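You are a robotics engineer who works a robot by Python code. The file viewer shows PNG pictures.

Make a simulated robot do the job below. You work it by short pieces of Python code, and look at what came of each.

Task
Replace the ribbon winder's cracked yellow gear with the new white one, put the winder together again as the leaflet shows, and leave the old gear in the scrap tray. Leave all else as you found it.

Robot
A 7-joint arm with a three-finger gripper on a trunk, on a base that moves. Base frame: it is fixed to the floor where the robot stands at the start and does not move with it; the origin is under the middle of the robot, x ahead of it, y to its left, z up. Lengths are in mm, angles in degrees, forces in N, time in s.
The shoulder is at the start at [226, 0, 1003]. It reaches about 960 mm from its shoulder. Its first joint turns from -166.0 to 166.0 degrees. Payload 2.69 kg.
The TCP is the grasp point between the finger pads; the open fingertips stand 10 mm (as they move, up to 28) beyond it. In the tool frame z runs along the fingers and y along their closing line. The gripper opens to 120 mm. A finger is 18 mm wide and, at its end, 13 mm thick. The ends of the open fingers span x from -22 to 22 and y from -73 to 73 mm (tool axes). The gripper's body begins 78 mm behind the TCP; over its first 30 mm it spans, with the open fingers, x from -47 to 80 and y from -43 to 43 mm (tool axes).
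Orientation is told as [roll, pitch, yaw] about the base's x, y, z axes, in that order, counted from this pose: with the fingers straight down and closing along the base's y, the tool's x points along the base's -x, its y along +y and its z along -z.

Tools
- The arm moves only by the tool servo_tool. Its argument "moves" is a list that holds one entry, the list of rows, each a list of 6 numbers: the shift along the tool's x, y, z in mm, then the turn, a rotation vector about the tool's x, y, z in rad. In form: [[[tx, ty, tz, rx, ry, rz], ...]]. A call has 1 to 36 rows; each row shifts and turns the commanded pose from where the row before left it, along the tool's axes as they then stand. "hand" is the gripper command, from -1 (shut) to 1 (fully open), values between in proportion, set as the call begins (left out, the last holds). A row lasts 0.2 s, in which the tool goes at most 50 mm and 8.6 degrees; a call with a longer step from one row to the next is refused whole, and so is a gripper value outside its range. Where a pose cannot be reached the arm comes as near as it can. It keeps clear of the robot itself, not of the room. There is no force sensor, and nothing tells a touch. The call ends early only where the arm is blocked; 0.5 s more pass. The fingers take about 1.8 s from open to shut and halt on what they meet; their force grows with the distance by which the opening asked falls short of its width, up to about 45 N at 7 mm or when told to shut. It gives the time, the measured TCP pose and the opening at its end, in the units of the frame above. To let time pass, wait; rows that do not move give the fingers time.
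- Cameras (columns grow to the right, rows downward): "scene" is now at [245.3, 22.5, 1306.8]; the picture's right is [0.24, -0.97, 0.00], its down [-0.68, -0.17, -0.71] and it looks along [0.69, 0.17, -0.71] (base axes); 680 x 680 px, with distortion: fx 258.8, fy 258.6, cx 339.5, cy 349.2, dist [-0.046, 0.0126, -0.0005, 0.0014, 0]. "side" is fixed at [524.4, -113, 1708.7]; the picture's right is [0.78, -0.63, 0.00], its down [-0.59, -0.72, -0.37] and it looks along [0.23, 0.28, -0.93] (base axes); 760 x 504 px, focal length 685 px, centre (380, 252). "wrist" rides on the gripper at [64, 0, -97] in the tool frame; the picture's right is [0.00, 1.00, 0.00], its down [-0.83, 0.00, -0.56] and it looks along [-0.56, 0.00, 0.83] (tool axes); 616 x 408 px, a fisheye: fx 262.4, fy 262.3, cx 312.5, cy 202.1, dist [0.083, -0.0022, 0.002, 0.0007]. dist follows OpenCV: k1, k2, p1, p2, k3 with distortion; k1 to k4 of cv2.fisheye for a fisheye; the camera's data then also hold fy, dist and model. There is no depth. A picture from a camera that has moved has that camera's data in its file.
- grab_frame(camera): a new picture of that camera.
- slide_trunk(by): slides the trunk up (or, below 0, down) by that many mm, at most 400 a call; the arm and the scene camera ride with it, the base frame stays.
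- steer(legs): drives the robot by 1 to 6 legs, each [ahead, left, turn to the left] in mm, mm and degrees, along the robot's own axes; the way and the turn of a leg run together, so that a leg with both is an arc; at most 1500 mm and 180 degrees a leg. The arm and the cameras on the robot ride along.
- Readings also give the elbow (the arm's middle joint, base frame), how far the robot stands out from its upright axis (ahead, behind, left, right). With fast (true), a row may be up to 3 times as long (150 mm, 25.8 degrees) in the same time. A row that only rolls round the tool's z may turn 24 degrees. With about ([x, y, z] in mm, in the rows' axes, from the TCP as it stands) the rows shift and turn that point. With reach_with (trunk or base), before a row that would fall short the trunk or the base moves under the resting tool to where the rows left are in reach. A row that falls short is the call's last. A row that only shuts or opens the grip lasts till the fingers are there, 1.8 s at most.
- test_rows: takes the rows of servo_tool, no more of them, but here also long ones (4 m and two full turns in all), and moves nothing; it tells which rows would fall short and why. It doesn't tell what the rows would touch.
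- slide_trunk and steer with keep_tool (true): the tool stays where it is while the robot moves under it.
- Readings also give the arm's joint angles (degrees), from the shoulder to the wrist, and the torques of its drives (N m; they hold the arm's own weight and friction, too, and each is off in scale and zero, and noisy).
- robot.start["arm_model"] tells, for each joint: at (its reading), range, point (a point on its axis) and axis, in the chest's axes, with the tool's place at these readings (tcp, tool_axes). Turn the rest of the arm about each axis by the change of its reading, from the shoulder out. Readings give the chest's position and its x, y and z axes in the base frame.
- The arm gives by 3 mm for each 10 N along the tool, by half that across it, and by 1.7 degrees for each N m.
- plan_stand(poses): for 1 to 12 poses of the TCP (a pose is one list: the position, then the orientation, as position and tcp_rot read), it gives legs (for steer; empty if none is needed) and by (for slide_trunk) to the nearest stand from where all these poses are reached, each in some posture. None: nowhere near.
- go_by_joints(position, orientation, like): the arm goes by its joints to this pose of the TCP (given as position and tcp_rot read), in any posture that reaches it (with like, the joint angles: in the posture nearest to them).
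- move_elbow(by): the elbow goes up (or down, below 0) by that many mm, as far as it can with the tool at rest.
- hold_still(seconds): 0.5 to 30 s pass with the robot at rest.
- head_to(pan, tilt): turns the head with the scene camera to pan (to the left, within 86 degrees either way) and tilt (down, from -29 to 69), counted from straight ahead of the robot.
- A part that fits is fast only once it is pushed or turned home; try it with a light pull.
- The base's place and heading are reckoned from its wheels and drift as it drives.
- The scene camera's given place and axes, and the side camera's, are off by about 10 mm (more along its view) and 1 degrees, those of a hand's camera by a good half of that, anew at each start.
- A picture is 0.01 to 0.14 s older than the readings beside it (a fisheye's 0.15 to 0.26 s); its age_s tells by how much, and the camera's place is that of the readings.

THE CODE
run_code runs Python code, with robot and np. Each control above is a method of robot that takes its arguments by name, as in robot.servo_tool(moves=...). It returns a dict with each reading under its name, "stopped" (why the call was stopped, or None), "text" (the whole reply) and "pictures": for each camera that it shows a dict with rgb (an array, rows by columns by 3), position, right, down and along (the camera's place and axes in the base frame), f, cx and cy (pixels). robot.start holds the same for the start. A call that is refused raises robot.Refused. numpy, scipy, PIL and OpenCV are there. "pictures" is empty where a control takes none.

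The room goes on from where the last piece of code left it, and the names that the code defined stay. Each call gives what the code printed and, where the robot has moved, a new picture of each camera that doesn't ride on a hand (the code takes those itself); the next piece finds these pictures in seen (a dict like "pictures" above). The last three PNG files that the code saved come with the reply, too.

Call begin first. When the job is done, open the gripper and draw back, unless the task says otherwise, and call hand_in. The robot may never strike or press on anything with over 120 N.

Request:
begin()

```text
The code runs in /workdir/runs/start0.
time_s: 0.0
position: [504.7, -148.3, 1054.1]
tcp_rot: [0.0, 0.0, 0.1]
width: 120.2
joint angles: [-47.9, 122.1, 56.7, 119.2, 45.7, 98.4, 95.5]
joint torques: [0.47, 9.6, -6.91, -6.05, 0.02, 0.18, -0.02]
elbow: [446.1, 197.3, 1208.5]
trunk travel left (down, up): [-580.0, 33.0]
robot x, y, heading: [-2.7, -2.0, -0.1]
stands out: [551.0, 306.0, 306.0, 306.0]
chest position: [125.9, -0.1, 1003.4]
chest axes: [[1.0, 0.0, 0.0], [0.0, 1.0, 0.0], [0.0, 0.0, 1.0]]
head pan, tilt: [14.1, 44.9]
at 0 s; pictures: scene, side
```

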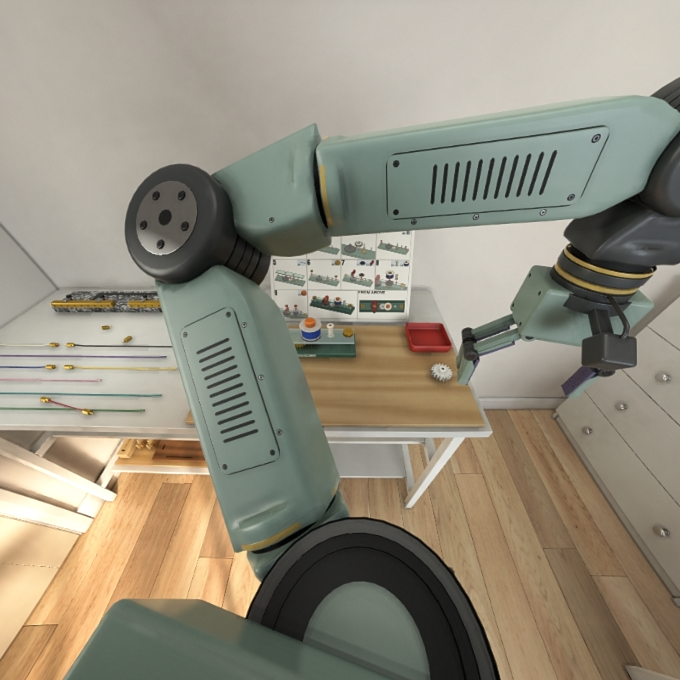

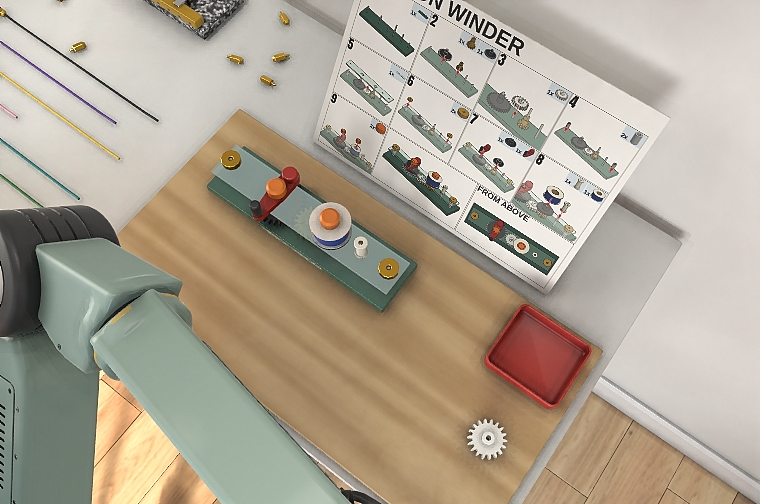

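```python
from PIL import Image
import cv2, json
print(robot.start.keys())
print(robot.start['arm_model'])
print(robot.start['text'])
for c,p in robot.start['pictures'].items():
    print(c,{k:v for k,v in p.items() if k!='rgb'})
def save(a,name,box=None,s=1):
    im=Image.fromarray(a)
    if box: im=im.crop(box)
    im=im.resize((int(im.width*s),int(im.height*s)),Image.LANCZOS)
    im.save(name)
sd=robot.start['pictures']['side']['rgb']
save(sd,'a.png',(300,0,680,300),3.5)
save(sd,'b.png',(190,120,440,330),5)
r=robot.grab_frame(camera='wrist')
w=r['pictures']['wrist'];print({k:v for k,v in w.items() if k!='rgb'})
save(w['rgb'],'c.png',None,2)
```

```text
dict_keys(['stopped', 'text', 'time_s', 'position', 'tcp_rot', 'width', 'joint angles', 'joint torques', 'elbow', 'trunk travel left (down, up)', 'robot x, y, heading', 'stands out', 'chest position', 'chest axes', 'head pan, tilt', 'pictures', 'arm_model'])
{'at': [-47.92, 122.14, 56.7, 119.18, 45.67, 98.41, 95.47], 'range': [[-164.0, 164.0], [-66.0, 124.0], [-147.0, 147.0], [2.0, 147.0], [-164.0, 164.0], [-115.0, 115.0], [-172.0, 172.0]], 'point': [[100.0, 0.0, 100.0], [100.0, 0.0, 0.0], [161.3, 67.9, 57.5], [319.3, 198.8, 207.9], [354.9, 91.4, 249.2], [377.9, -149.7, 285.0], [377.9, -149.7, 215.0]], 'axis': [[0.0, 0.0, -1.0], [0.7422, -0.6702, 0.0], [0.5675, 0.6284, 0.532], [0.7055, -0.038, -0.7077], [0.094, -0.9847, 0.1465], [0.9955, 0.095, -0.0001], [-0.0001, -0.0002, -1.0]], 'slides': [False, False, False, False, False, False, False], 'tcp': [377.9, -149.7, 49.6], 'tool_axes': [[-1.0, 0.0004, 0.0001], [0.0004, 1.0, -0.0002], [-0.0001, -0.0002, -1.0]]}
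time_s: 0.0
position: [504.7, -148.3, 1054.1]
tcp_rot: [0.0, 0.0, 0.1]
width: 120.2
joint angles: [-47.9, 122.1, 56.7, 119.2, 45.7, 98.4, 95.5]
joint torques: [0.47, 9.6, -6.91, -6.05, 0.02, 0.18, -0.02]
elbow: [446.1, 197.3, 1208.5]
trunk travel left (down, up): [-580.0, 33.0]
robot x, y, heading: [-2.7, -2.0, -0.1]
stands out: [551.0, 306.0, 306.0, 306.0]
chest position: [125.9, -0.1, 1003.4]
chest axes: [[1.0, 0.0, 0.0], [0.0, 1.0, 0.0], [0.0, 0.0, 1.0]]
head pan, tilt: [14.1, 44.9]
scene {'position': array([ 245.3,   22.5, 1306.8]), 'right': array([ 0.2442, -0.9697,  0.    ]), 'down': array([-0.684 , -0.1722, -0.7088]), 'along': array([ 0.6874,  0.1731, -0.7054]), 'f': 258.8, 'cx': 339.5, 'cy': 349.2, 'fy': 258.6, 'dist': array([-0.046 ,  0.0126, -0.0005,  0.0014,  0.    ]), 'model': 'radial', 'age_s': 0.13}
wrist {'position': array([ 439.2, -149.5, 1149.5]), 'right': array([-0.004 ,  1.    ,  0.0013]), 'down': array([0.8311, 0.0026, 0.5562]), 'along': array([ 0.5561,  0.0034, -0.8311]), 'f': 262.4, 'cx': 312.5, 'cy': 202.1, 'fy': 262.3, 'dist': array([ 0.083 , -0.0022,  0.002 ,  0.0007]), 'model': 'fisheye', 'age_s': 0.168}
side {'position': array([ 524.4, -113. , 1708.7]), 'right': array([ 0.7765, -0.6301,  0.    ]), 'down': array([-0.5863, -0.7226, -0.366 ]), 'along': array([ 0.2306,  0.2842, -0.9306]), 'f': 684.9, 'cx': 380.0, 'cy': 252.0, 'age_s': 0.109}
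{'position': array([ 439.2, -149.5, 1149.5]), 'right': array([-0.004 ,  1.    ,  0.0013]), 'down': array([0.8311, 0.0026, 0.5562]), 'along': array([ 0.5561,  0.0034, -0.8311]), 'f': 262.4, 'cx': 312.5, 'cy': 202.1, 'fy': 262.3, 'dist': array([ 0.083 , -0.0022,  0.002 ,  0.0007]), 'model': 'fisheye', 'age_s': 0.168}
at 0 s; pictures: a.png, b.png, c.png
```

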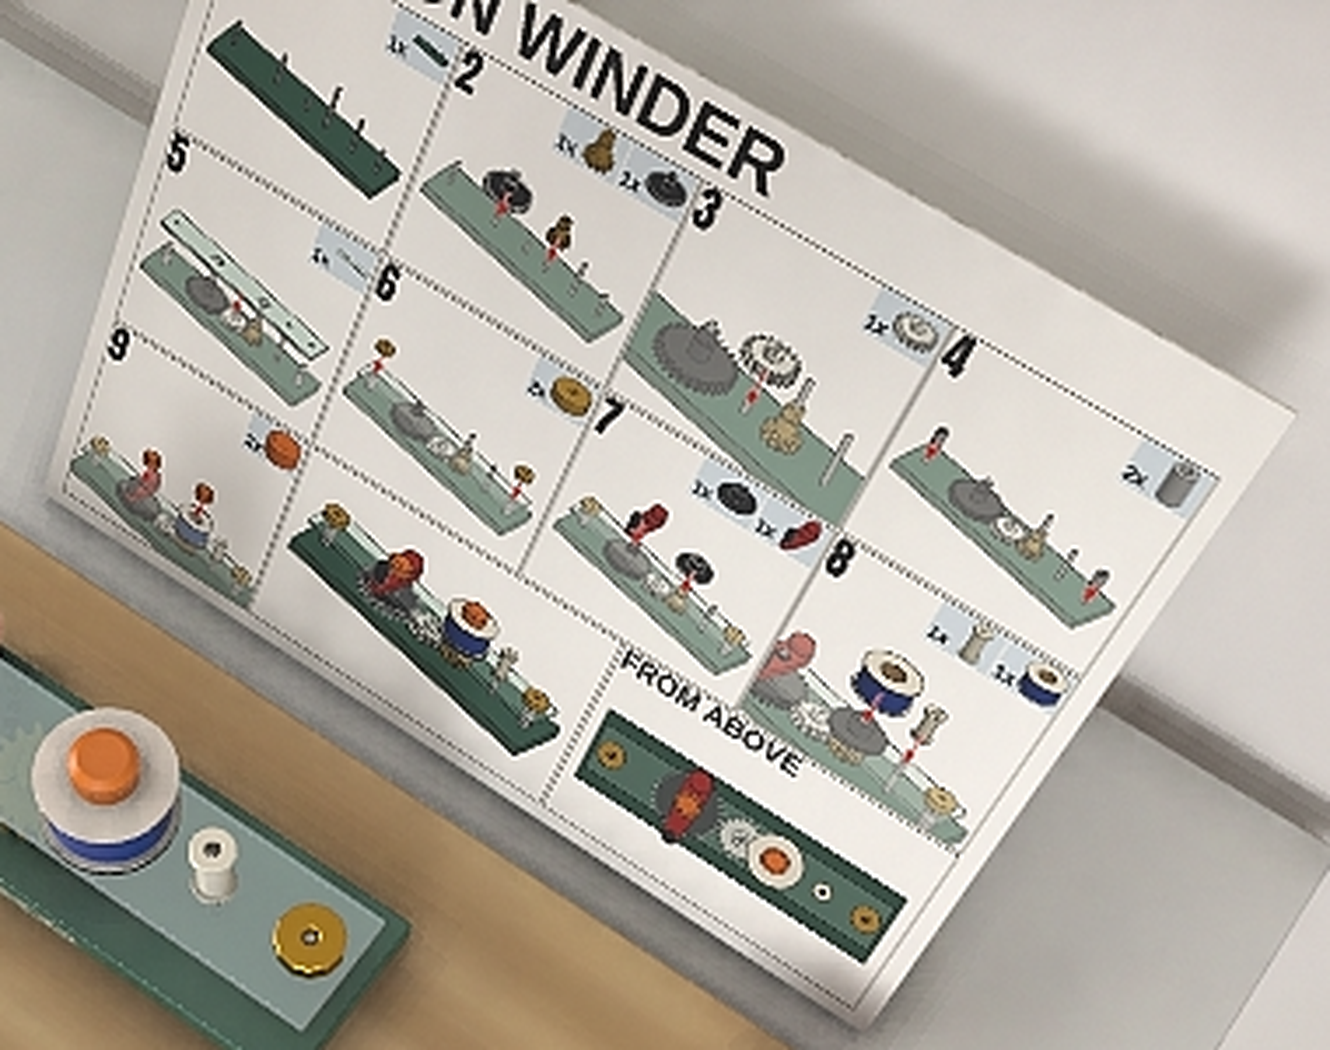

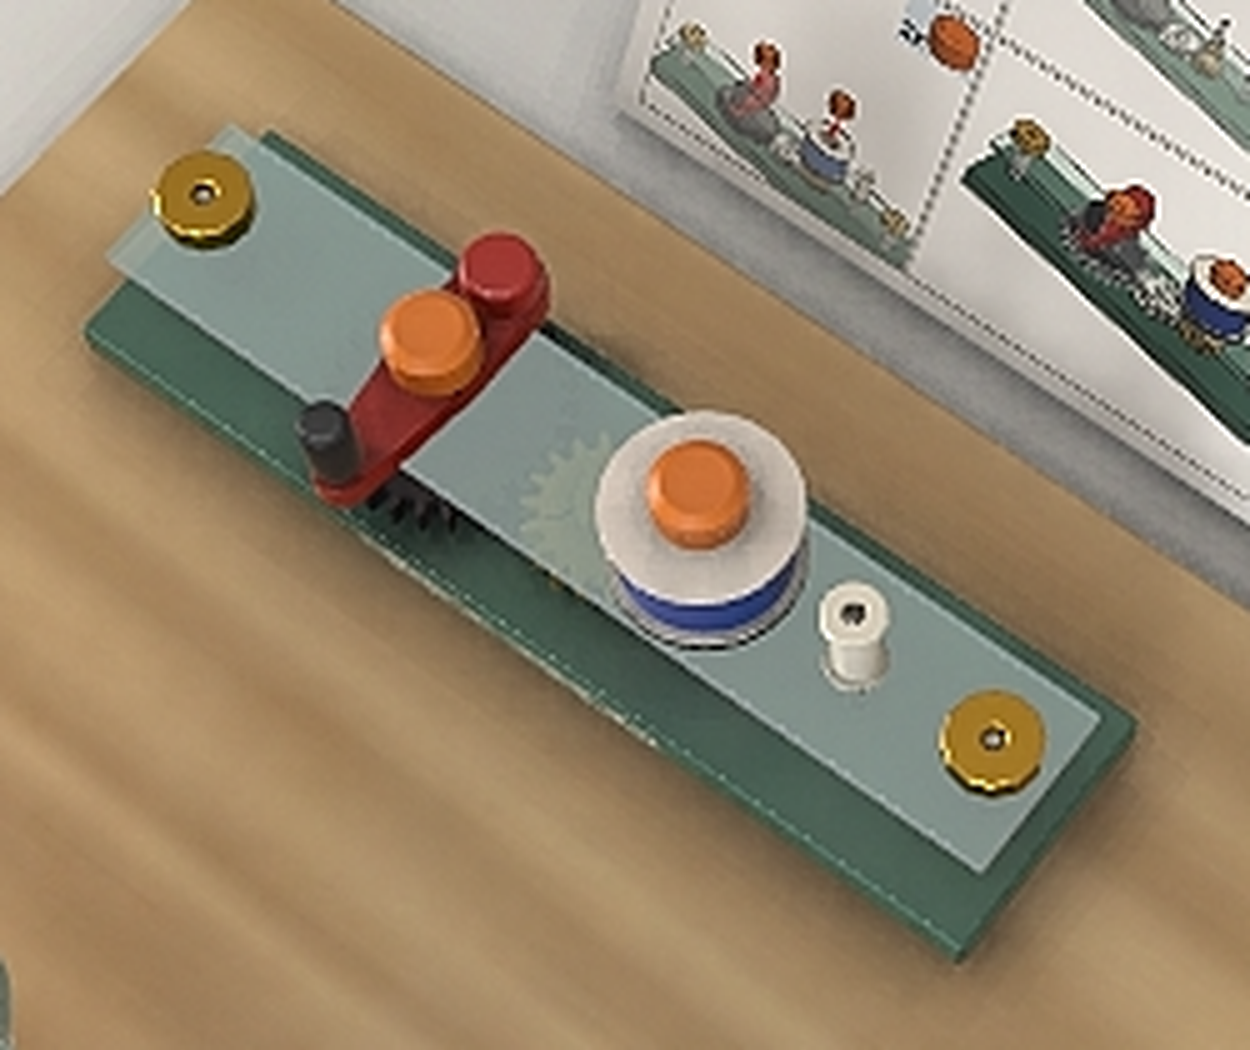

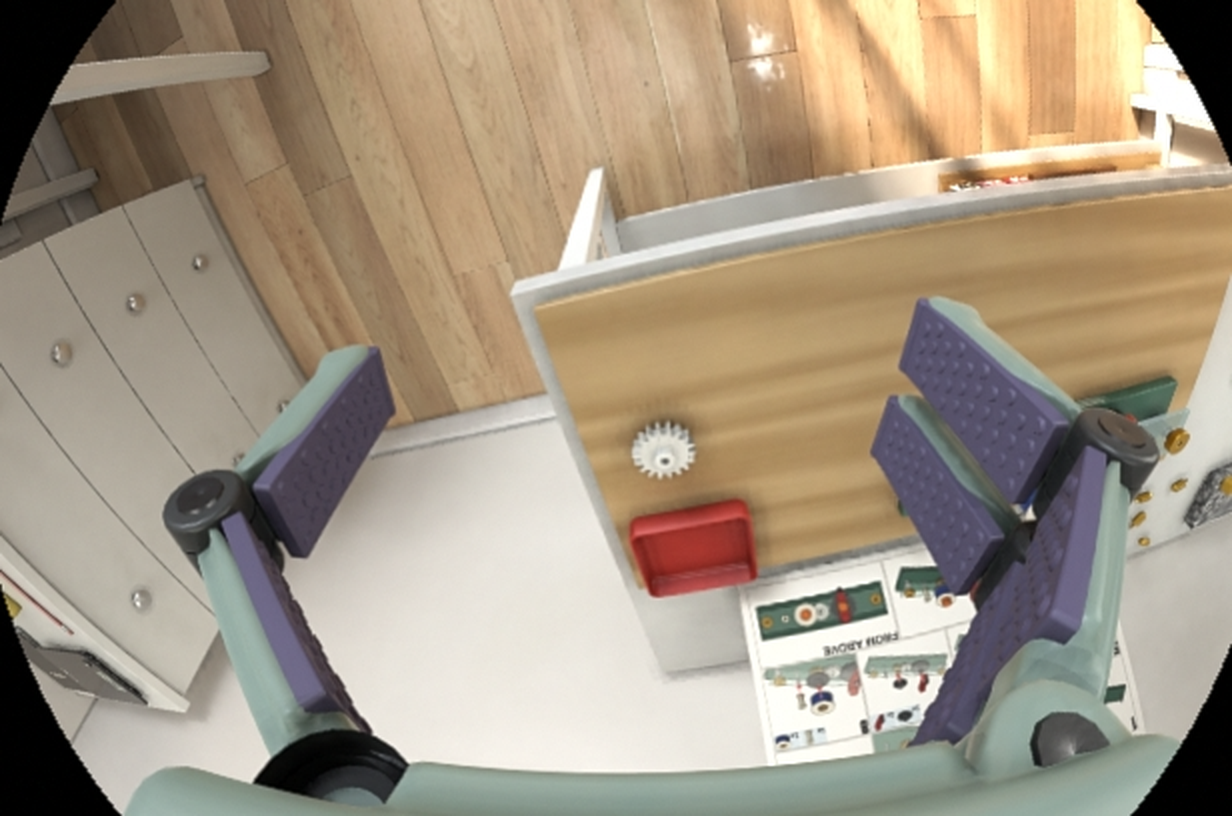

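```python
from scipy.spatial.transform import Rotation as Rot
from scipy.optimize import least_squares
import time
np.set_printoptions(precision=2,suppress=True,linewidth=150)
R0=np.diag([-1.,1,-1])
def Rof(rpy): return Rot.from_euler('xyz',rpy,degrees=True).as_matrix()@R0
def rpyof(R): return Rot.from_matrix(R@R0.T).as_euler('xyz',degrees=True)
def camR(p):
    M=np.array([p['right'],p['down'],p['along']],float).T
    u,s,vt=np.linalg.svd(M); return u@vt
def Kof(p): return np.array([[p['f'],0,p['cx']],[0,p.get('fy',p['f']),p['cy']],[0,0,1.]])
def ray(p,uv):
    uv=np.array(uv,float).reshape(-1,1,2);K=Kof(p);m=p.get('model')
    if m=='fisheye': n=cv2.fisheye.undistortPoints(uv,K,np.array(p['dist'],float))
    elif m=='radial': n=cv2.undistortPoints(uv,K,np.array(p['dist'],float))
    else: n=cv2.undistortPoints(uv,K,None)
    n=n.reshape(-1,2);d=np.c_[n,np.ones(len(n))]@camR(p).T
    d/=np.linalg.norm(d,axis=1)[:,None]
    return d
def proj(p,P):
    P=np.array(P,float).reshape(-1,3);c=(P-p['position'])@camR(p);K=Kof(p);m=p.get('model')
    if m=='fisheye':
        r=np.hypot(c[:,0],c[:,1]);th=np.arctan2(r,c[:,2]);k=p['dist']
        td=th*(1+k[0]*th**2+k[1]*th**4+k[2]*th**6+k[3]*th**8);s=td/np.maximum(r,1e-9)
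        return np.c_[K[0,0]*c[:,0]*s+K[0,2],K[1,1]*c[:,1]*s+K[1,2]]
    return cv2.projectPoints(c.reshape(-1,1,3),np.zeros(3),np.zeros(3),K,np.array(p['dist'],float) if m=='radial' else None)[0].reshape(-1,2)
def onz(p,uv,z):
    d=ray(p,uv);o=np.array(p['position']);return (o+d*((z-o[2])/d[:,2])[:,None]).squeeze()
def tri(obs):
    A=np.zeros((3,3));b=np.zeros(3);L=[]
    for p,uv in obs:
        d=ray(p,uv)[0];M=np.eye(3)-np.outer(d,d);A+=M;b+=M@p['position'];L.append((M,p['position']))
    X=np.linalg.solve(A,b);return X,np.array([np.linalg.norm(M@(X-o)) for M,o in L])
S0=robot.start['pictures']['side'];C0=robot.start['pictures']['scene'];W0=w
print('gear',tri([(S0,(488,438)),(C0,(442,371)),(W0,(332,229))]))
print('nutR',tri([(S0,(388.5,267.5)),(C0,(348.5,331))]))
print('cap',tri([(S0,(329.5,217.5)),(C0,(310,321))]))
print('board corner',tri([(S0,(603,349)),(C0,(445,324))]))
print('table corner',tri([(C0,(492,431)),(W0,(256,144))]))
save(C0['rgb'],'a.png',(250,220,500,450),4)
```

```text
gear (array([ 688.88, -119.16,  842.74]), array([3.74, 3.82, 3.58]))
nutR (array([723.97, 117.75, 884.33]), array([2.34, 2.34]))
cap (array([700.56, 208.05, 916.76]), array([2.19, 2.19]))
board corner (array([ 881.57, -132.98,  833.04]), array([0.82, 0.82]))
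table corner (array([ 571.91, -226.16,  807.67]), array([1.62, 1.62]))
at 0 s; pictures: a.png
```

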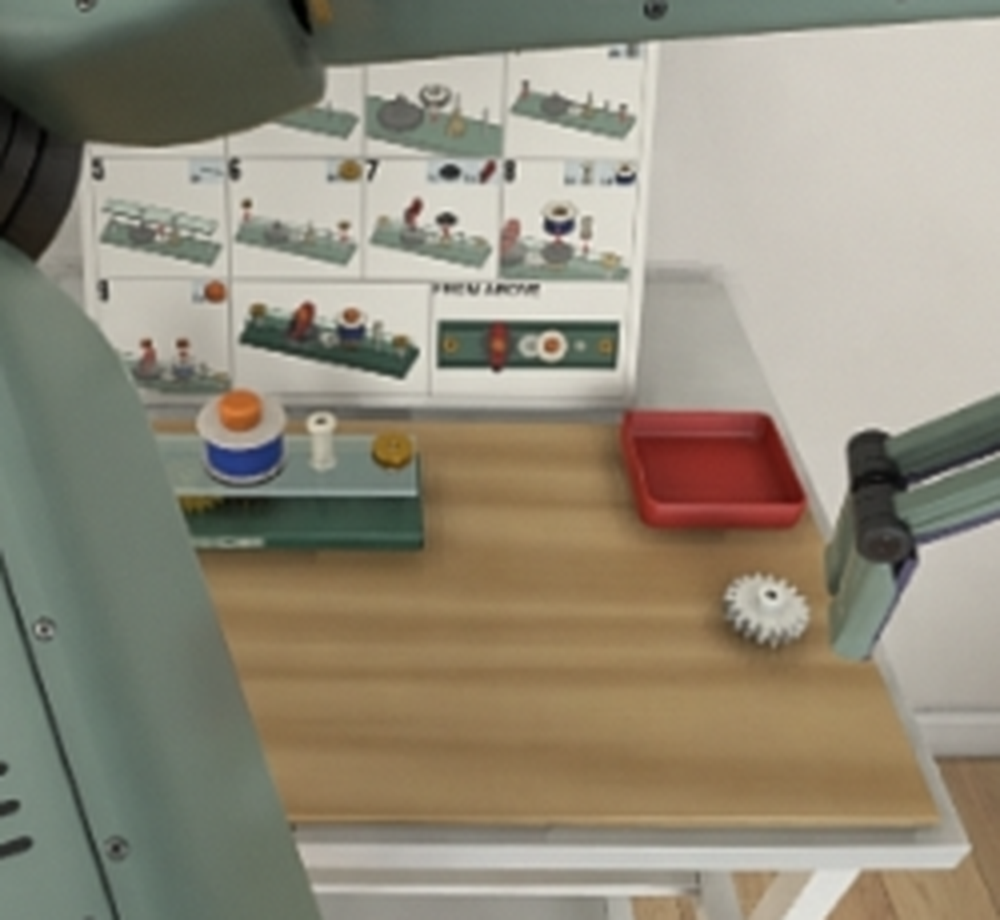

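```python
for n,uv,z in [('nutL',(230.5,159),884),('nutR',(388.5,267.5),884),('capC',(276,187.5),905),('roller',(360.5,242.5),900),('knob',(254.5,205),905),('leafR',(547,293),820),('leafL',(314,141),820)]:
    print(n,onz(S0,uv,z))
ST={'r':robot.start}
def upd(r):
    ST['r']=r;return r
def pose():
    r=ST['r'];return np.array(r['position'],float),Rof(r['tcp_rot'])
def rows_to(P0,Ra,P1,Rb,step=30,astep=7):
    dR=Rot.from_matrix(Ra.T@Rb).as_rotvec()
    n=int(max(1,np.ceil(np.linalg.norm(P1-P0)/step),np.ceil(np.degrees(np.linalg.norm(dR))/astep)))
    rows=[];R=Ra.copy()
    for i in range(n):
        rows.append([float(v) for v in np.r_[R.T@(P1-P0)/n,dR/n]]);R=R@Rot.from_rotvec(dR/n).as_matrix()
    return rows
def show(r=None):
    r=r or ST['r'];print('t',r['time_s'],'pos',r['position'],'rot',r['tcp_rot'],'w',r['width'],'q',r['joint angles'],'stop',r['stopped'])
def test(P,rpy):
    P0,Ra=pose();r=robot.test_rows(moves=[rows_to(P0,Ra,np.array(P,float),Rof(rpy),50,8)]);print(r['text'])
test([640,200,1060],[0,0,14])
test([700,250,1060],[0,-30,14])
```

```text
nutL [656.16 373.7  884.  ]
nutR [723.78 115.41 884.  ]
capC [675.01 288.74 905.  ]
roller [713.7  159.77 900.  ]
knob [638.52 285.75 905.  ]
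leafR [883.47 -31.53 820.  ]
leafL [780.23 358.28 820.  ]
every row is in reach
every row is in reach
at 0 s; pictures: scene, side
```

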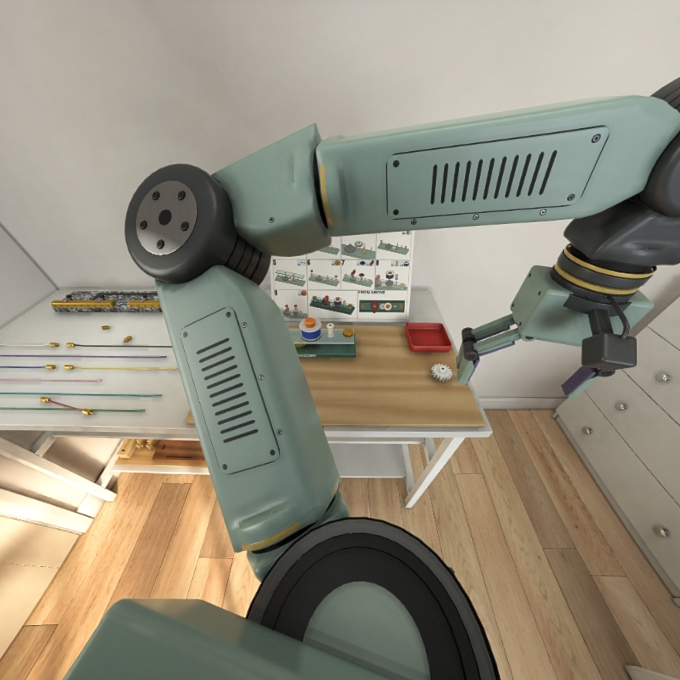

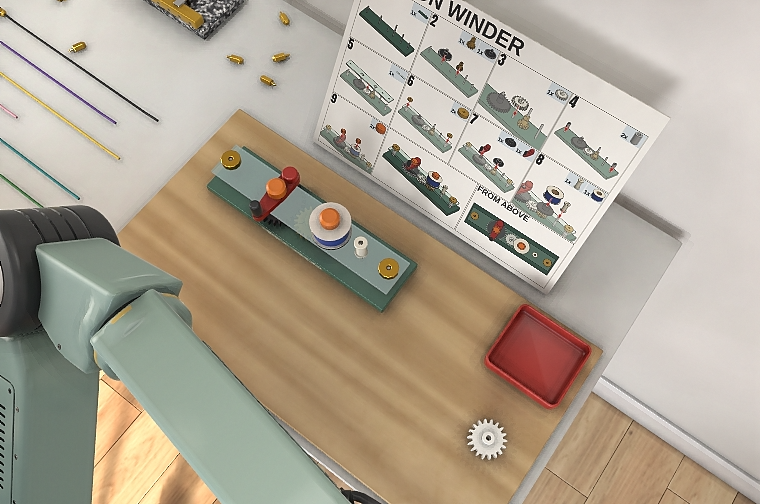

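```python
TH=14.7
def T(u,v,z):
    c,s=np.cos(np.radians(TH)),np.sin(np.radians(TH));return np.array([c*u-s*v,s*u+c*v,z])
def Ti(P):
    c,s=np.cos(np.radians(TH)),np.sin(np.radians(TH));P=np.array(P,float);return np.stack([c*P[...,0]+s*P[...,1],-s*P[...,0]+c*P[...,1],P[...,2]],-1)
def servo(rows,hand=None,**kw):
    if hand is not None: kw['hand']=float(hand)
    r=upd(robot.servo_tool(moves=[rows],**kw))
    if r['stopped']: print('STOPPED',r['stopped'])
    return r
def go(P,rpy=None,hand=None,step=30,astep=7,q=False):
    P0,Ra=pose();Rb=Ra if rpy is None else Rof(rpy)
    rows=rows_to(P0,Ra,np.array(P,float),Rb,step,astep)
    for i in range(0,len(rows),36):
        r=servo(rows[i:i+36],hand)
        if r['stopped']: break
    if not q: print('uvz',Ti(r['position']),end=' ');show(r)
    return r
PICS={}
def wrist(name=None,key=None,s=2,box=None,flip=True):
    r=robot.grab_frame(camera='wrist');p=r['pictures']['wrist']
    p['tcp']=pose()
    if key: PICS[key]=p
    if name:
        a=p['rgb']
        save(a[::-1,::-1].copy() if flip else a,name,box,s)
    return p
go(T(700,-50,1050),[0,-25,TH])
robot.hold_still(seconds=0.5)
p=wrist('a.png','leaf1',2.5)
```

```text
uvz [ 699.73  -53.1  1049.1 ] t 2.9 pos [690.3, 126.2, 1049.1] rot [0.0, -24.9, 14.7] w 120.2 q [-74.0, 104.9, 58.4, 111.8, 84.8, 99.1, 123.9] stop None
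at 3 s; pictures: scene, side, a.png
```

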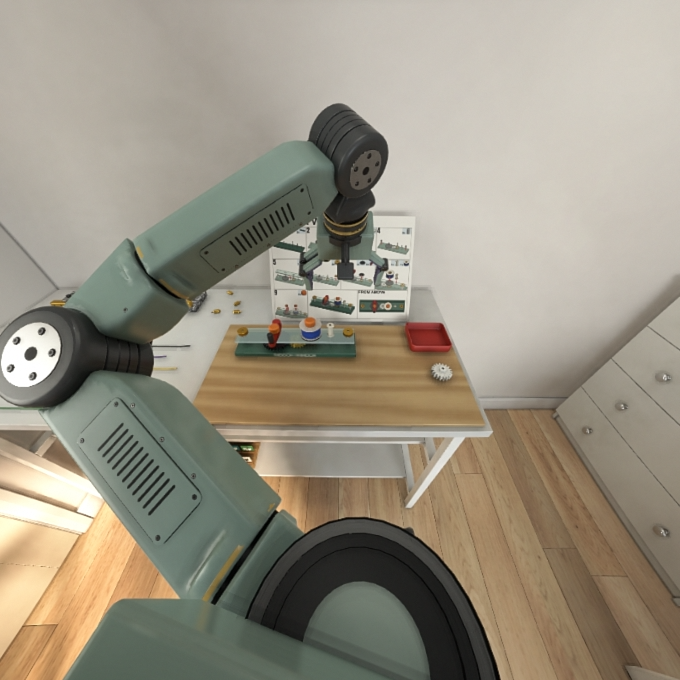

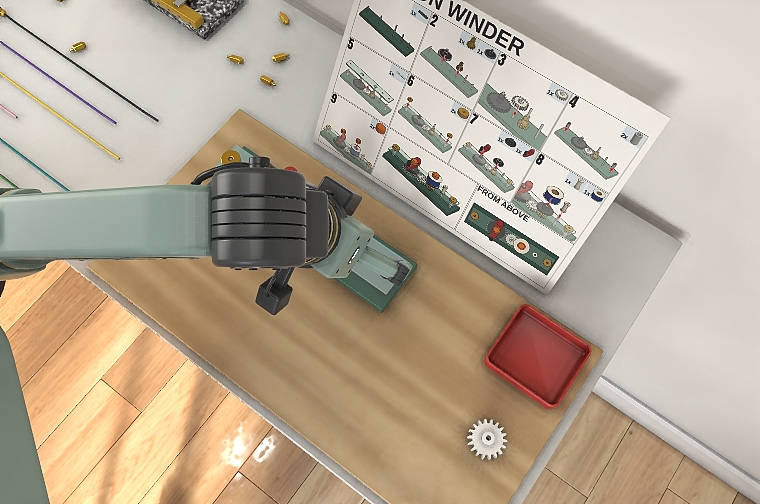

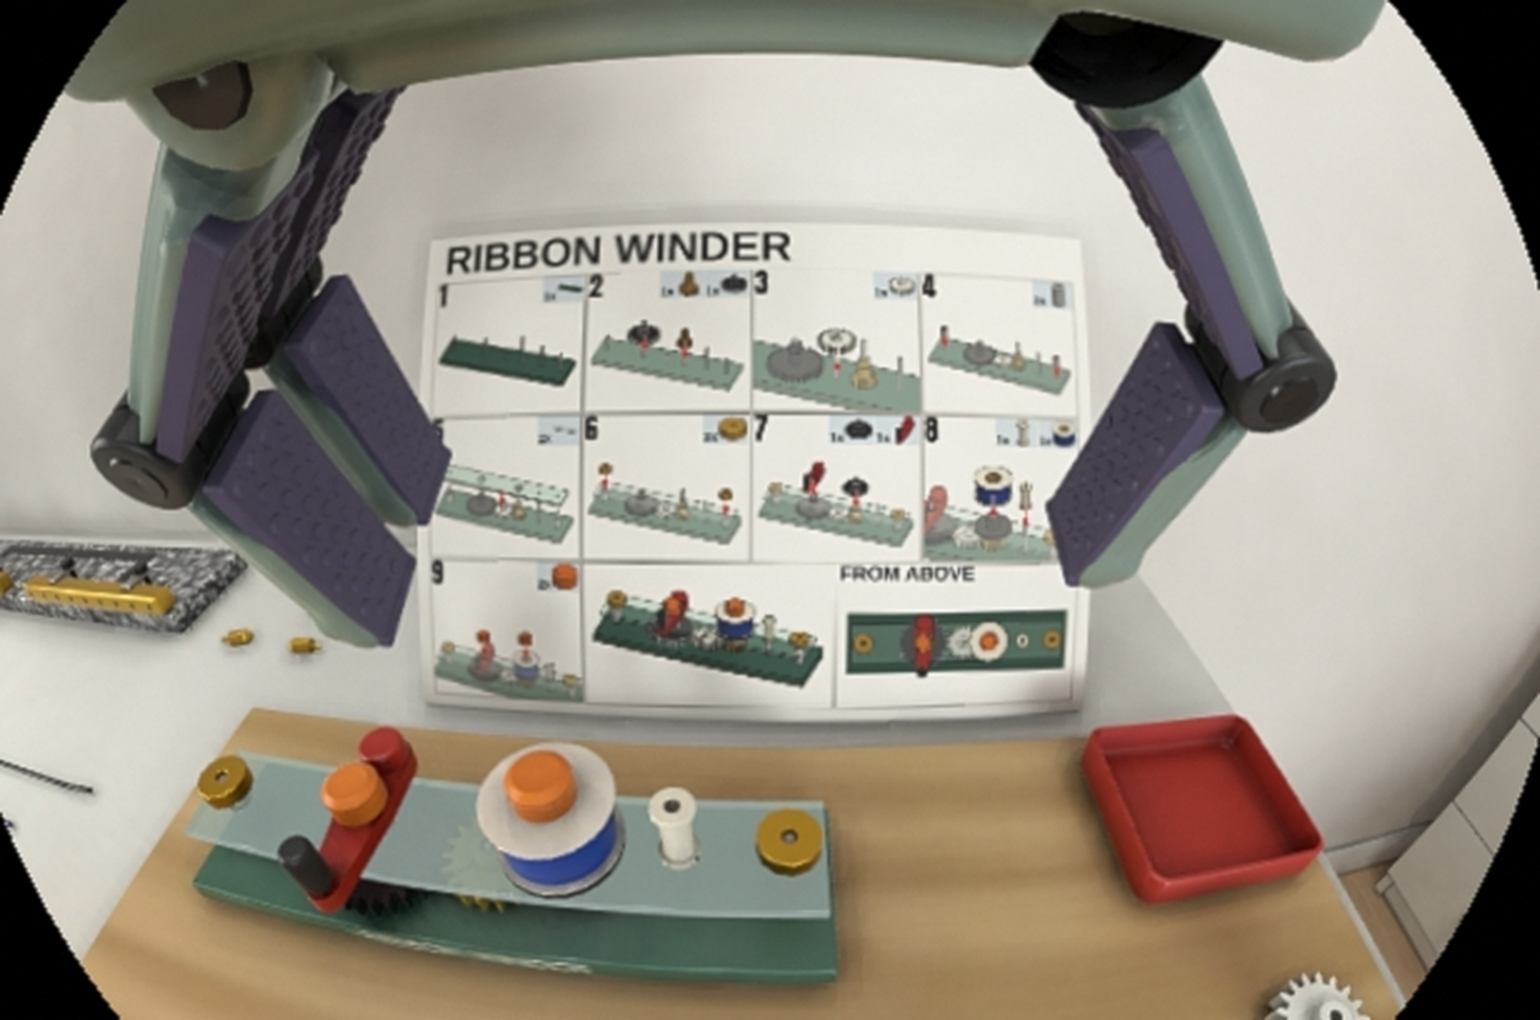

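```python
def rect(p,center,f=700,size=(1400,1000),up=(0,0,1)):
    a=np.array(center,float)-p['position'];a/=np.linalg.norm(a)
    rt=np.cross(a,up);rt/=np.linalg.norm(rt);dn=np.cross(a,rt)
    X,Y=np.meshgrid((np.arange(size[0])-size[0]/2)/f,(np.arange(size[1])-size[1]/2)/f)
    P=p['position']+100*(a+X[...,None]*rt+Y[...,None]*dn)
    uv=proj(p,P.reshape(-1,3)).reshape(size[1],size[0],2).astype(np.float32)
    return cv2.remap(p['rgb'],uv[...,0],uv[...,1],cv2.INTER_CUBIC)
p=PICS['leaf1']
def unflip(x,y,s=2.5): return (615.5-x/s,407.5-y/s)
print(Ti(tri([(p,unflip(1080,240)),(S0,(669,117))])[0]),Ti(tri([(p,unflip(1080,708)),(S0,(547,293))])[0]))
go(T(800,-120,1010),[0,-35,TH])
robot.hold_still(seconds=0.5)
p=wrist('a.png','leaf2',2.5)
go(T(800,30,1010),[0,-35,TH])
robot.hold_still(seconds=0.5)
p=wrist('b.png','leaf3',2.5)
```

```text
[ 998.53 -252.56 1065.75] [ 852.35 -252.58  814.95]
uvz [ 800.53 -118.52 1010.5 ] t 4.9 pos [804.4, 88.5, 1010.5] rot [-0.1, -34.7, 15.0] w 120.2 q [-61.8, 104.3, 70.5, 105.1, 101.1, 87.3, 120.1] stop None
uvz [ 800.3    29.17 1008.2 ] t 6.8 pos [766.7, 231.3, 1008.2] rot [-0.1, -34.9, 14.4] w 120.2 q [-78.3, 98.6, 66.7, 104.5, 99.0, 84.0, 138.1] stop None
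at 7 s; pictures: scene, side, a.png, b.png
```

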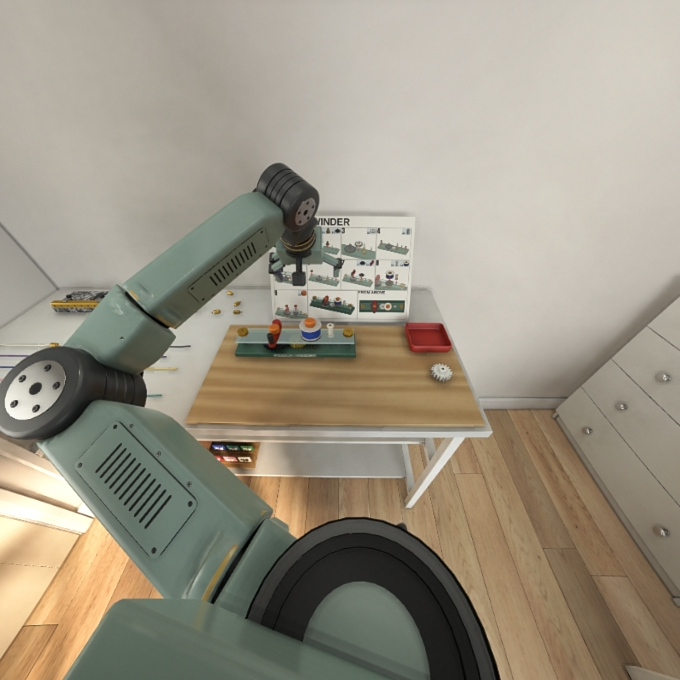

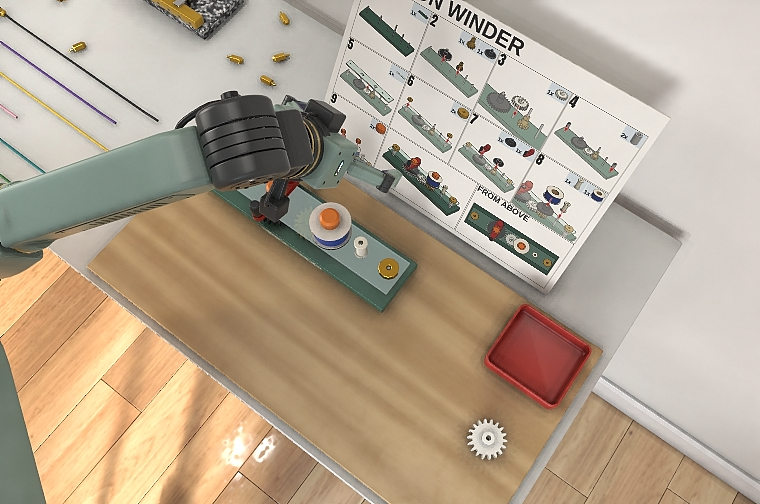

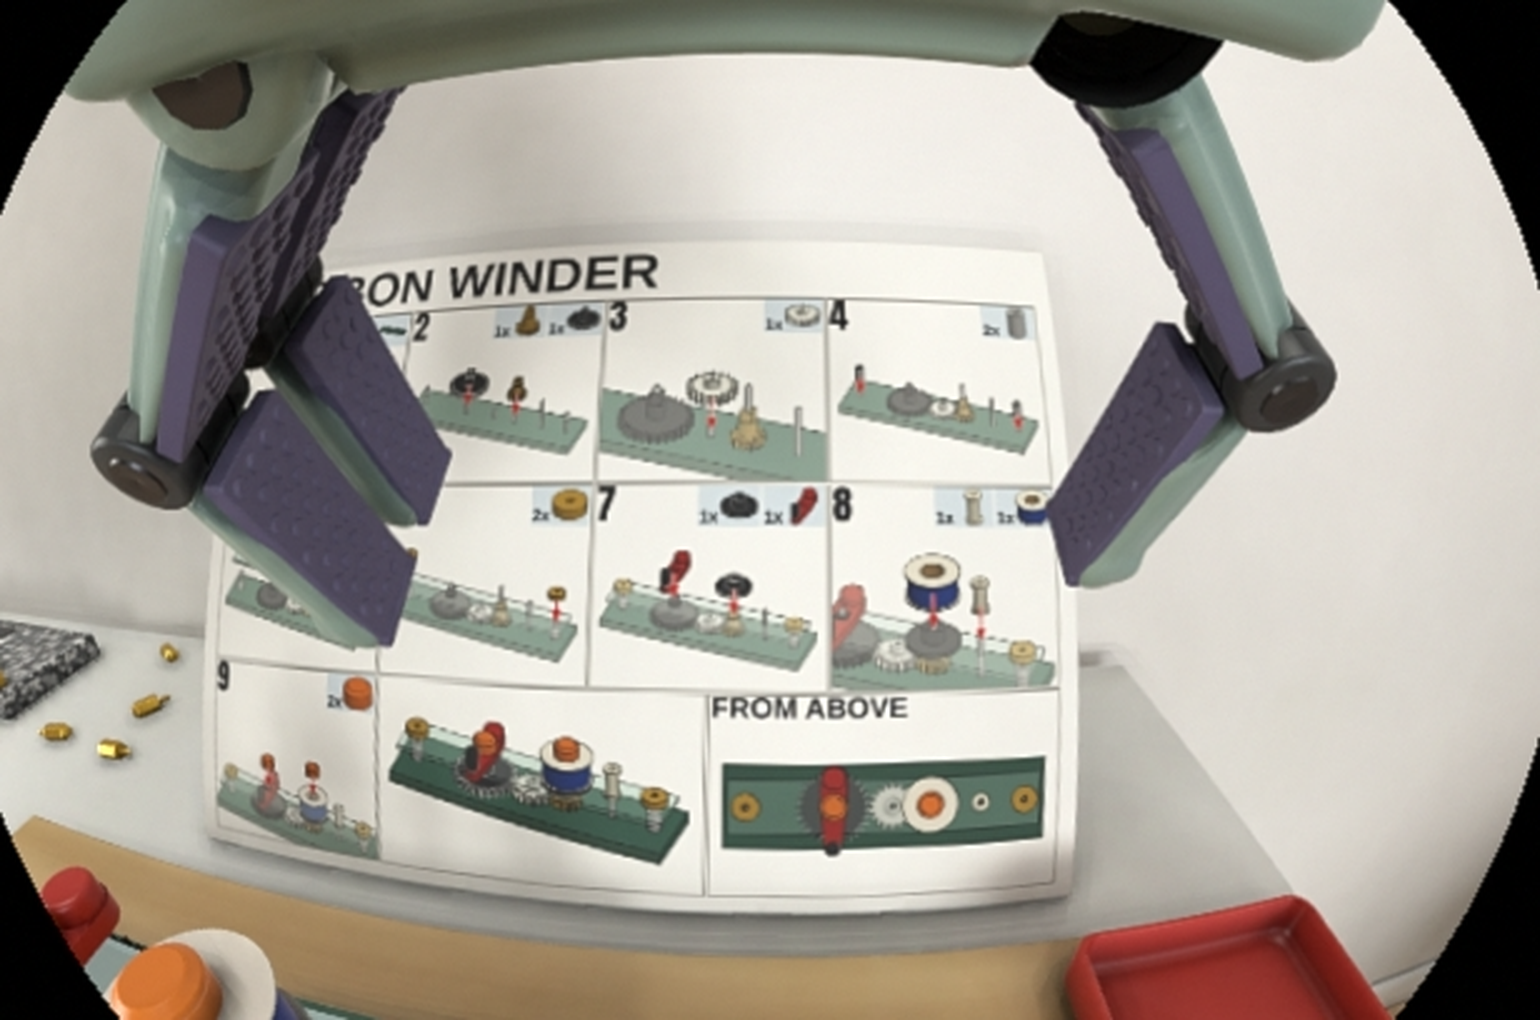

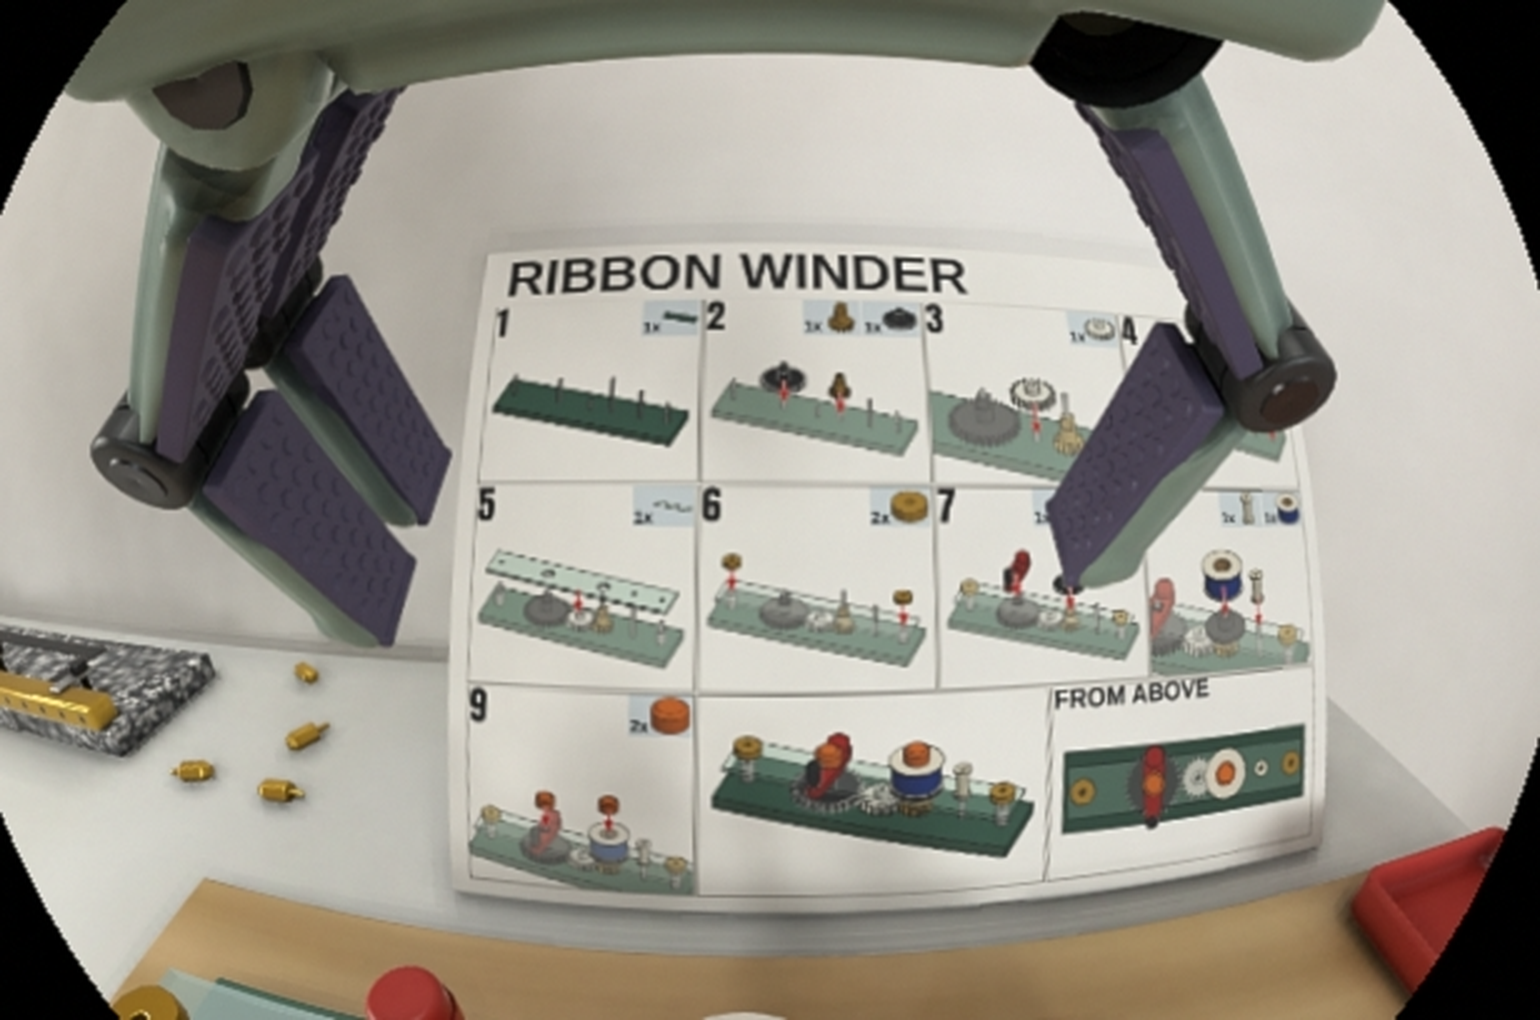

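```python
nrm=np.array([-np.cos(np.radians(30)),0,np.sin(np.radians(30))])
def lookleaf(v,z,name,key):
    c=np.array([852+(z-815)*0.582,v,z]);t=c+50*nrm
    go(T(*t),[0,-30,TH],step=20);robot.hold_still(seconds=0.5)
    p=wrist(None,key);save(rect(p,T(*c),f=1100,size=(1400,900)),name)
lookleaf(-100,995,'a.png','l3')
lookleaf(-150,935,'b.png','l7')
lookleaf(40,935,'c.png','l5')
```

```text
uvz [ 911.26  -98.77 1020.2 ] t 9.7 pos [906.5, 135.7, 1020.2] rot [0.2, -30.4, 14.7] w 120.2 q [-49.0, 105.0, 74.8, 74.2, 99.8, 85.7, 139.0] stop None
uvz [ 880.16 -149.54  961.7 ] t 11.6 pos [889.3, 78.7, 961.7] rot [-0.2, -30.1, 14.9] w 120.2 q [-48.9, 100.8, 77.4, 86.0, 103.9, 84.7, 127.4] stop None
uvz [878.89  40.29 960.4 ] t 14.4 pos [839.9, 262.0, 960.4] rot [0.3, -30.2, 14.3] w 120.2 q [-68.0, 97.2, 73.9, 86.4, 100.6, 81.5, 146.4] stop None
at 15 s; pictures: scene, side, a.png, b.png, c.png
```

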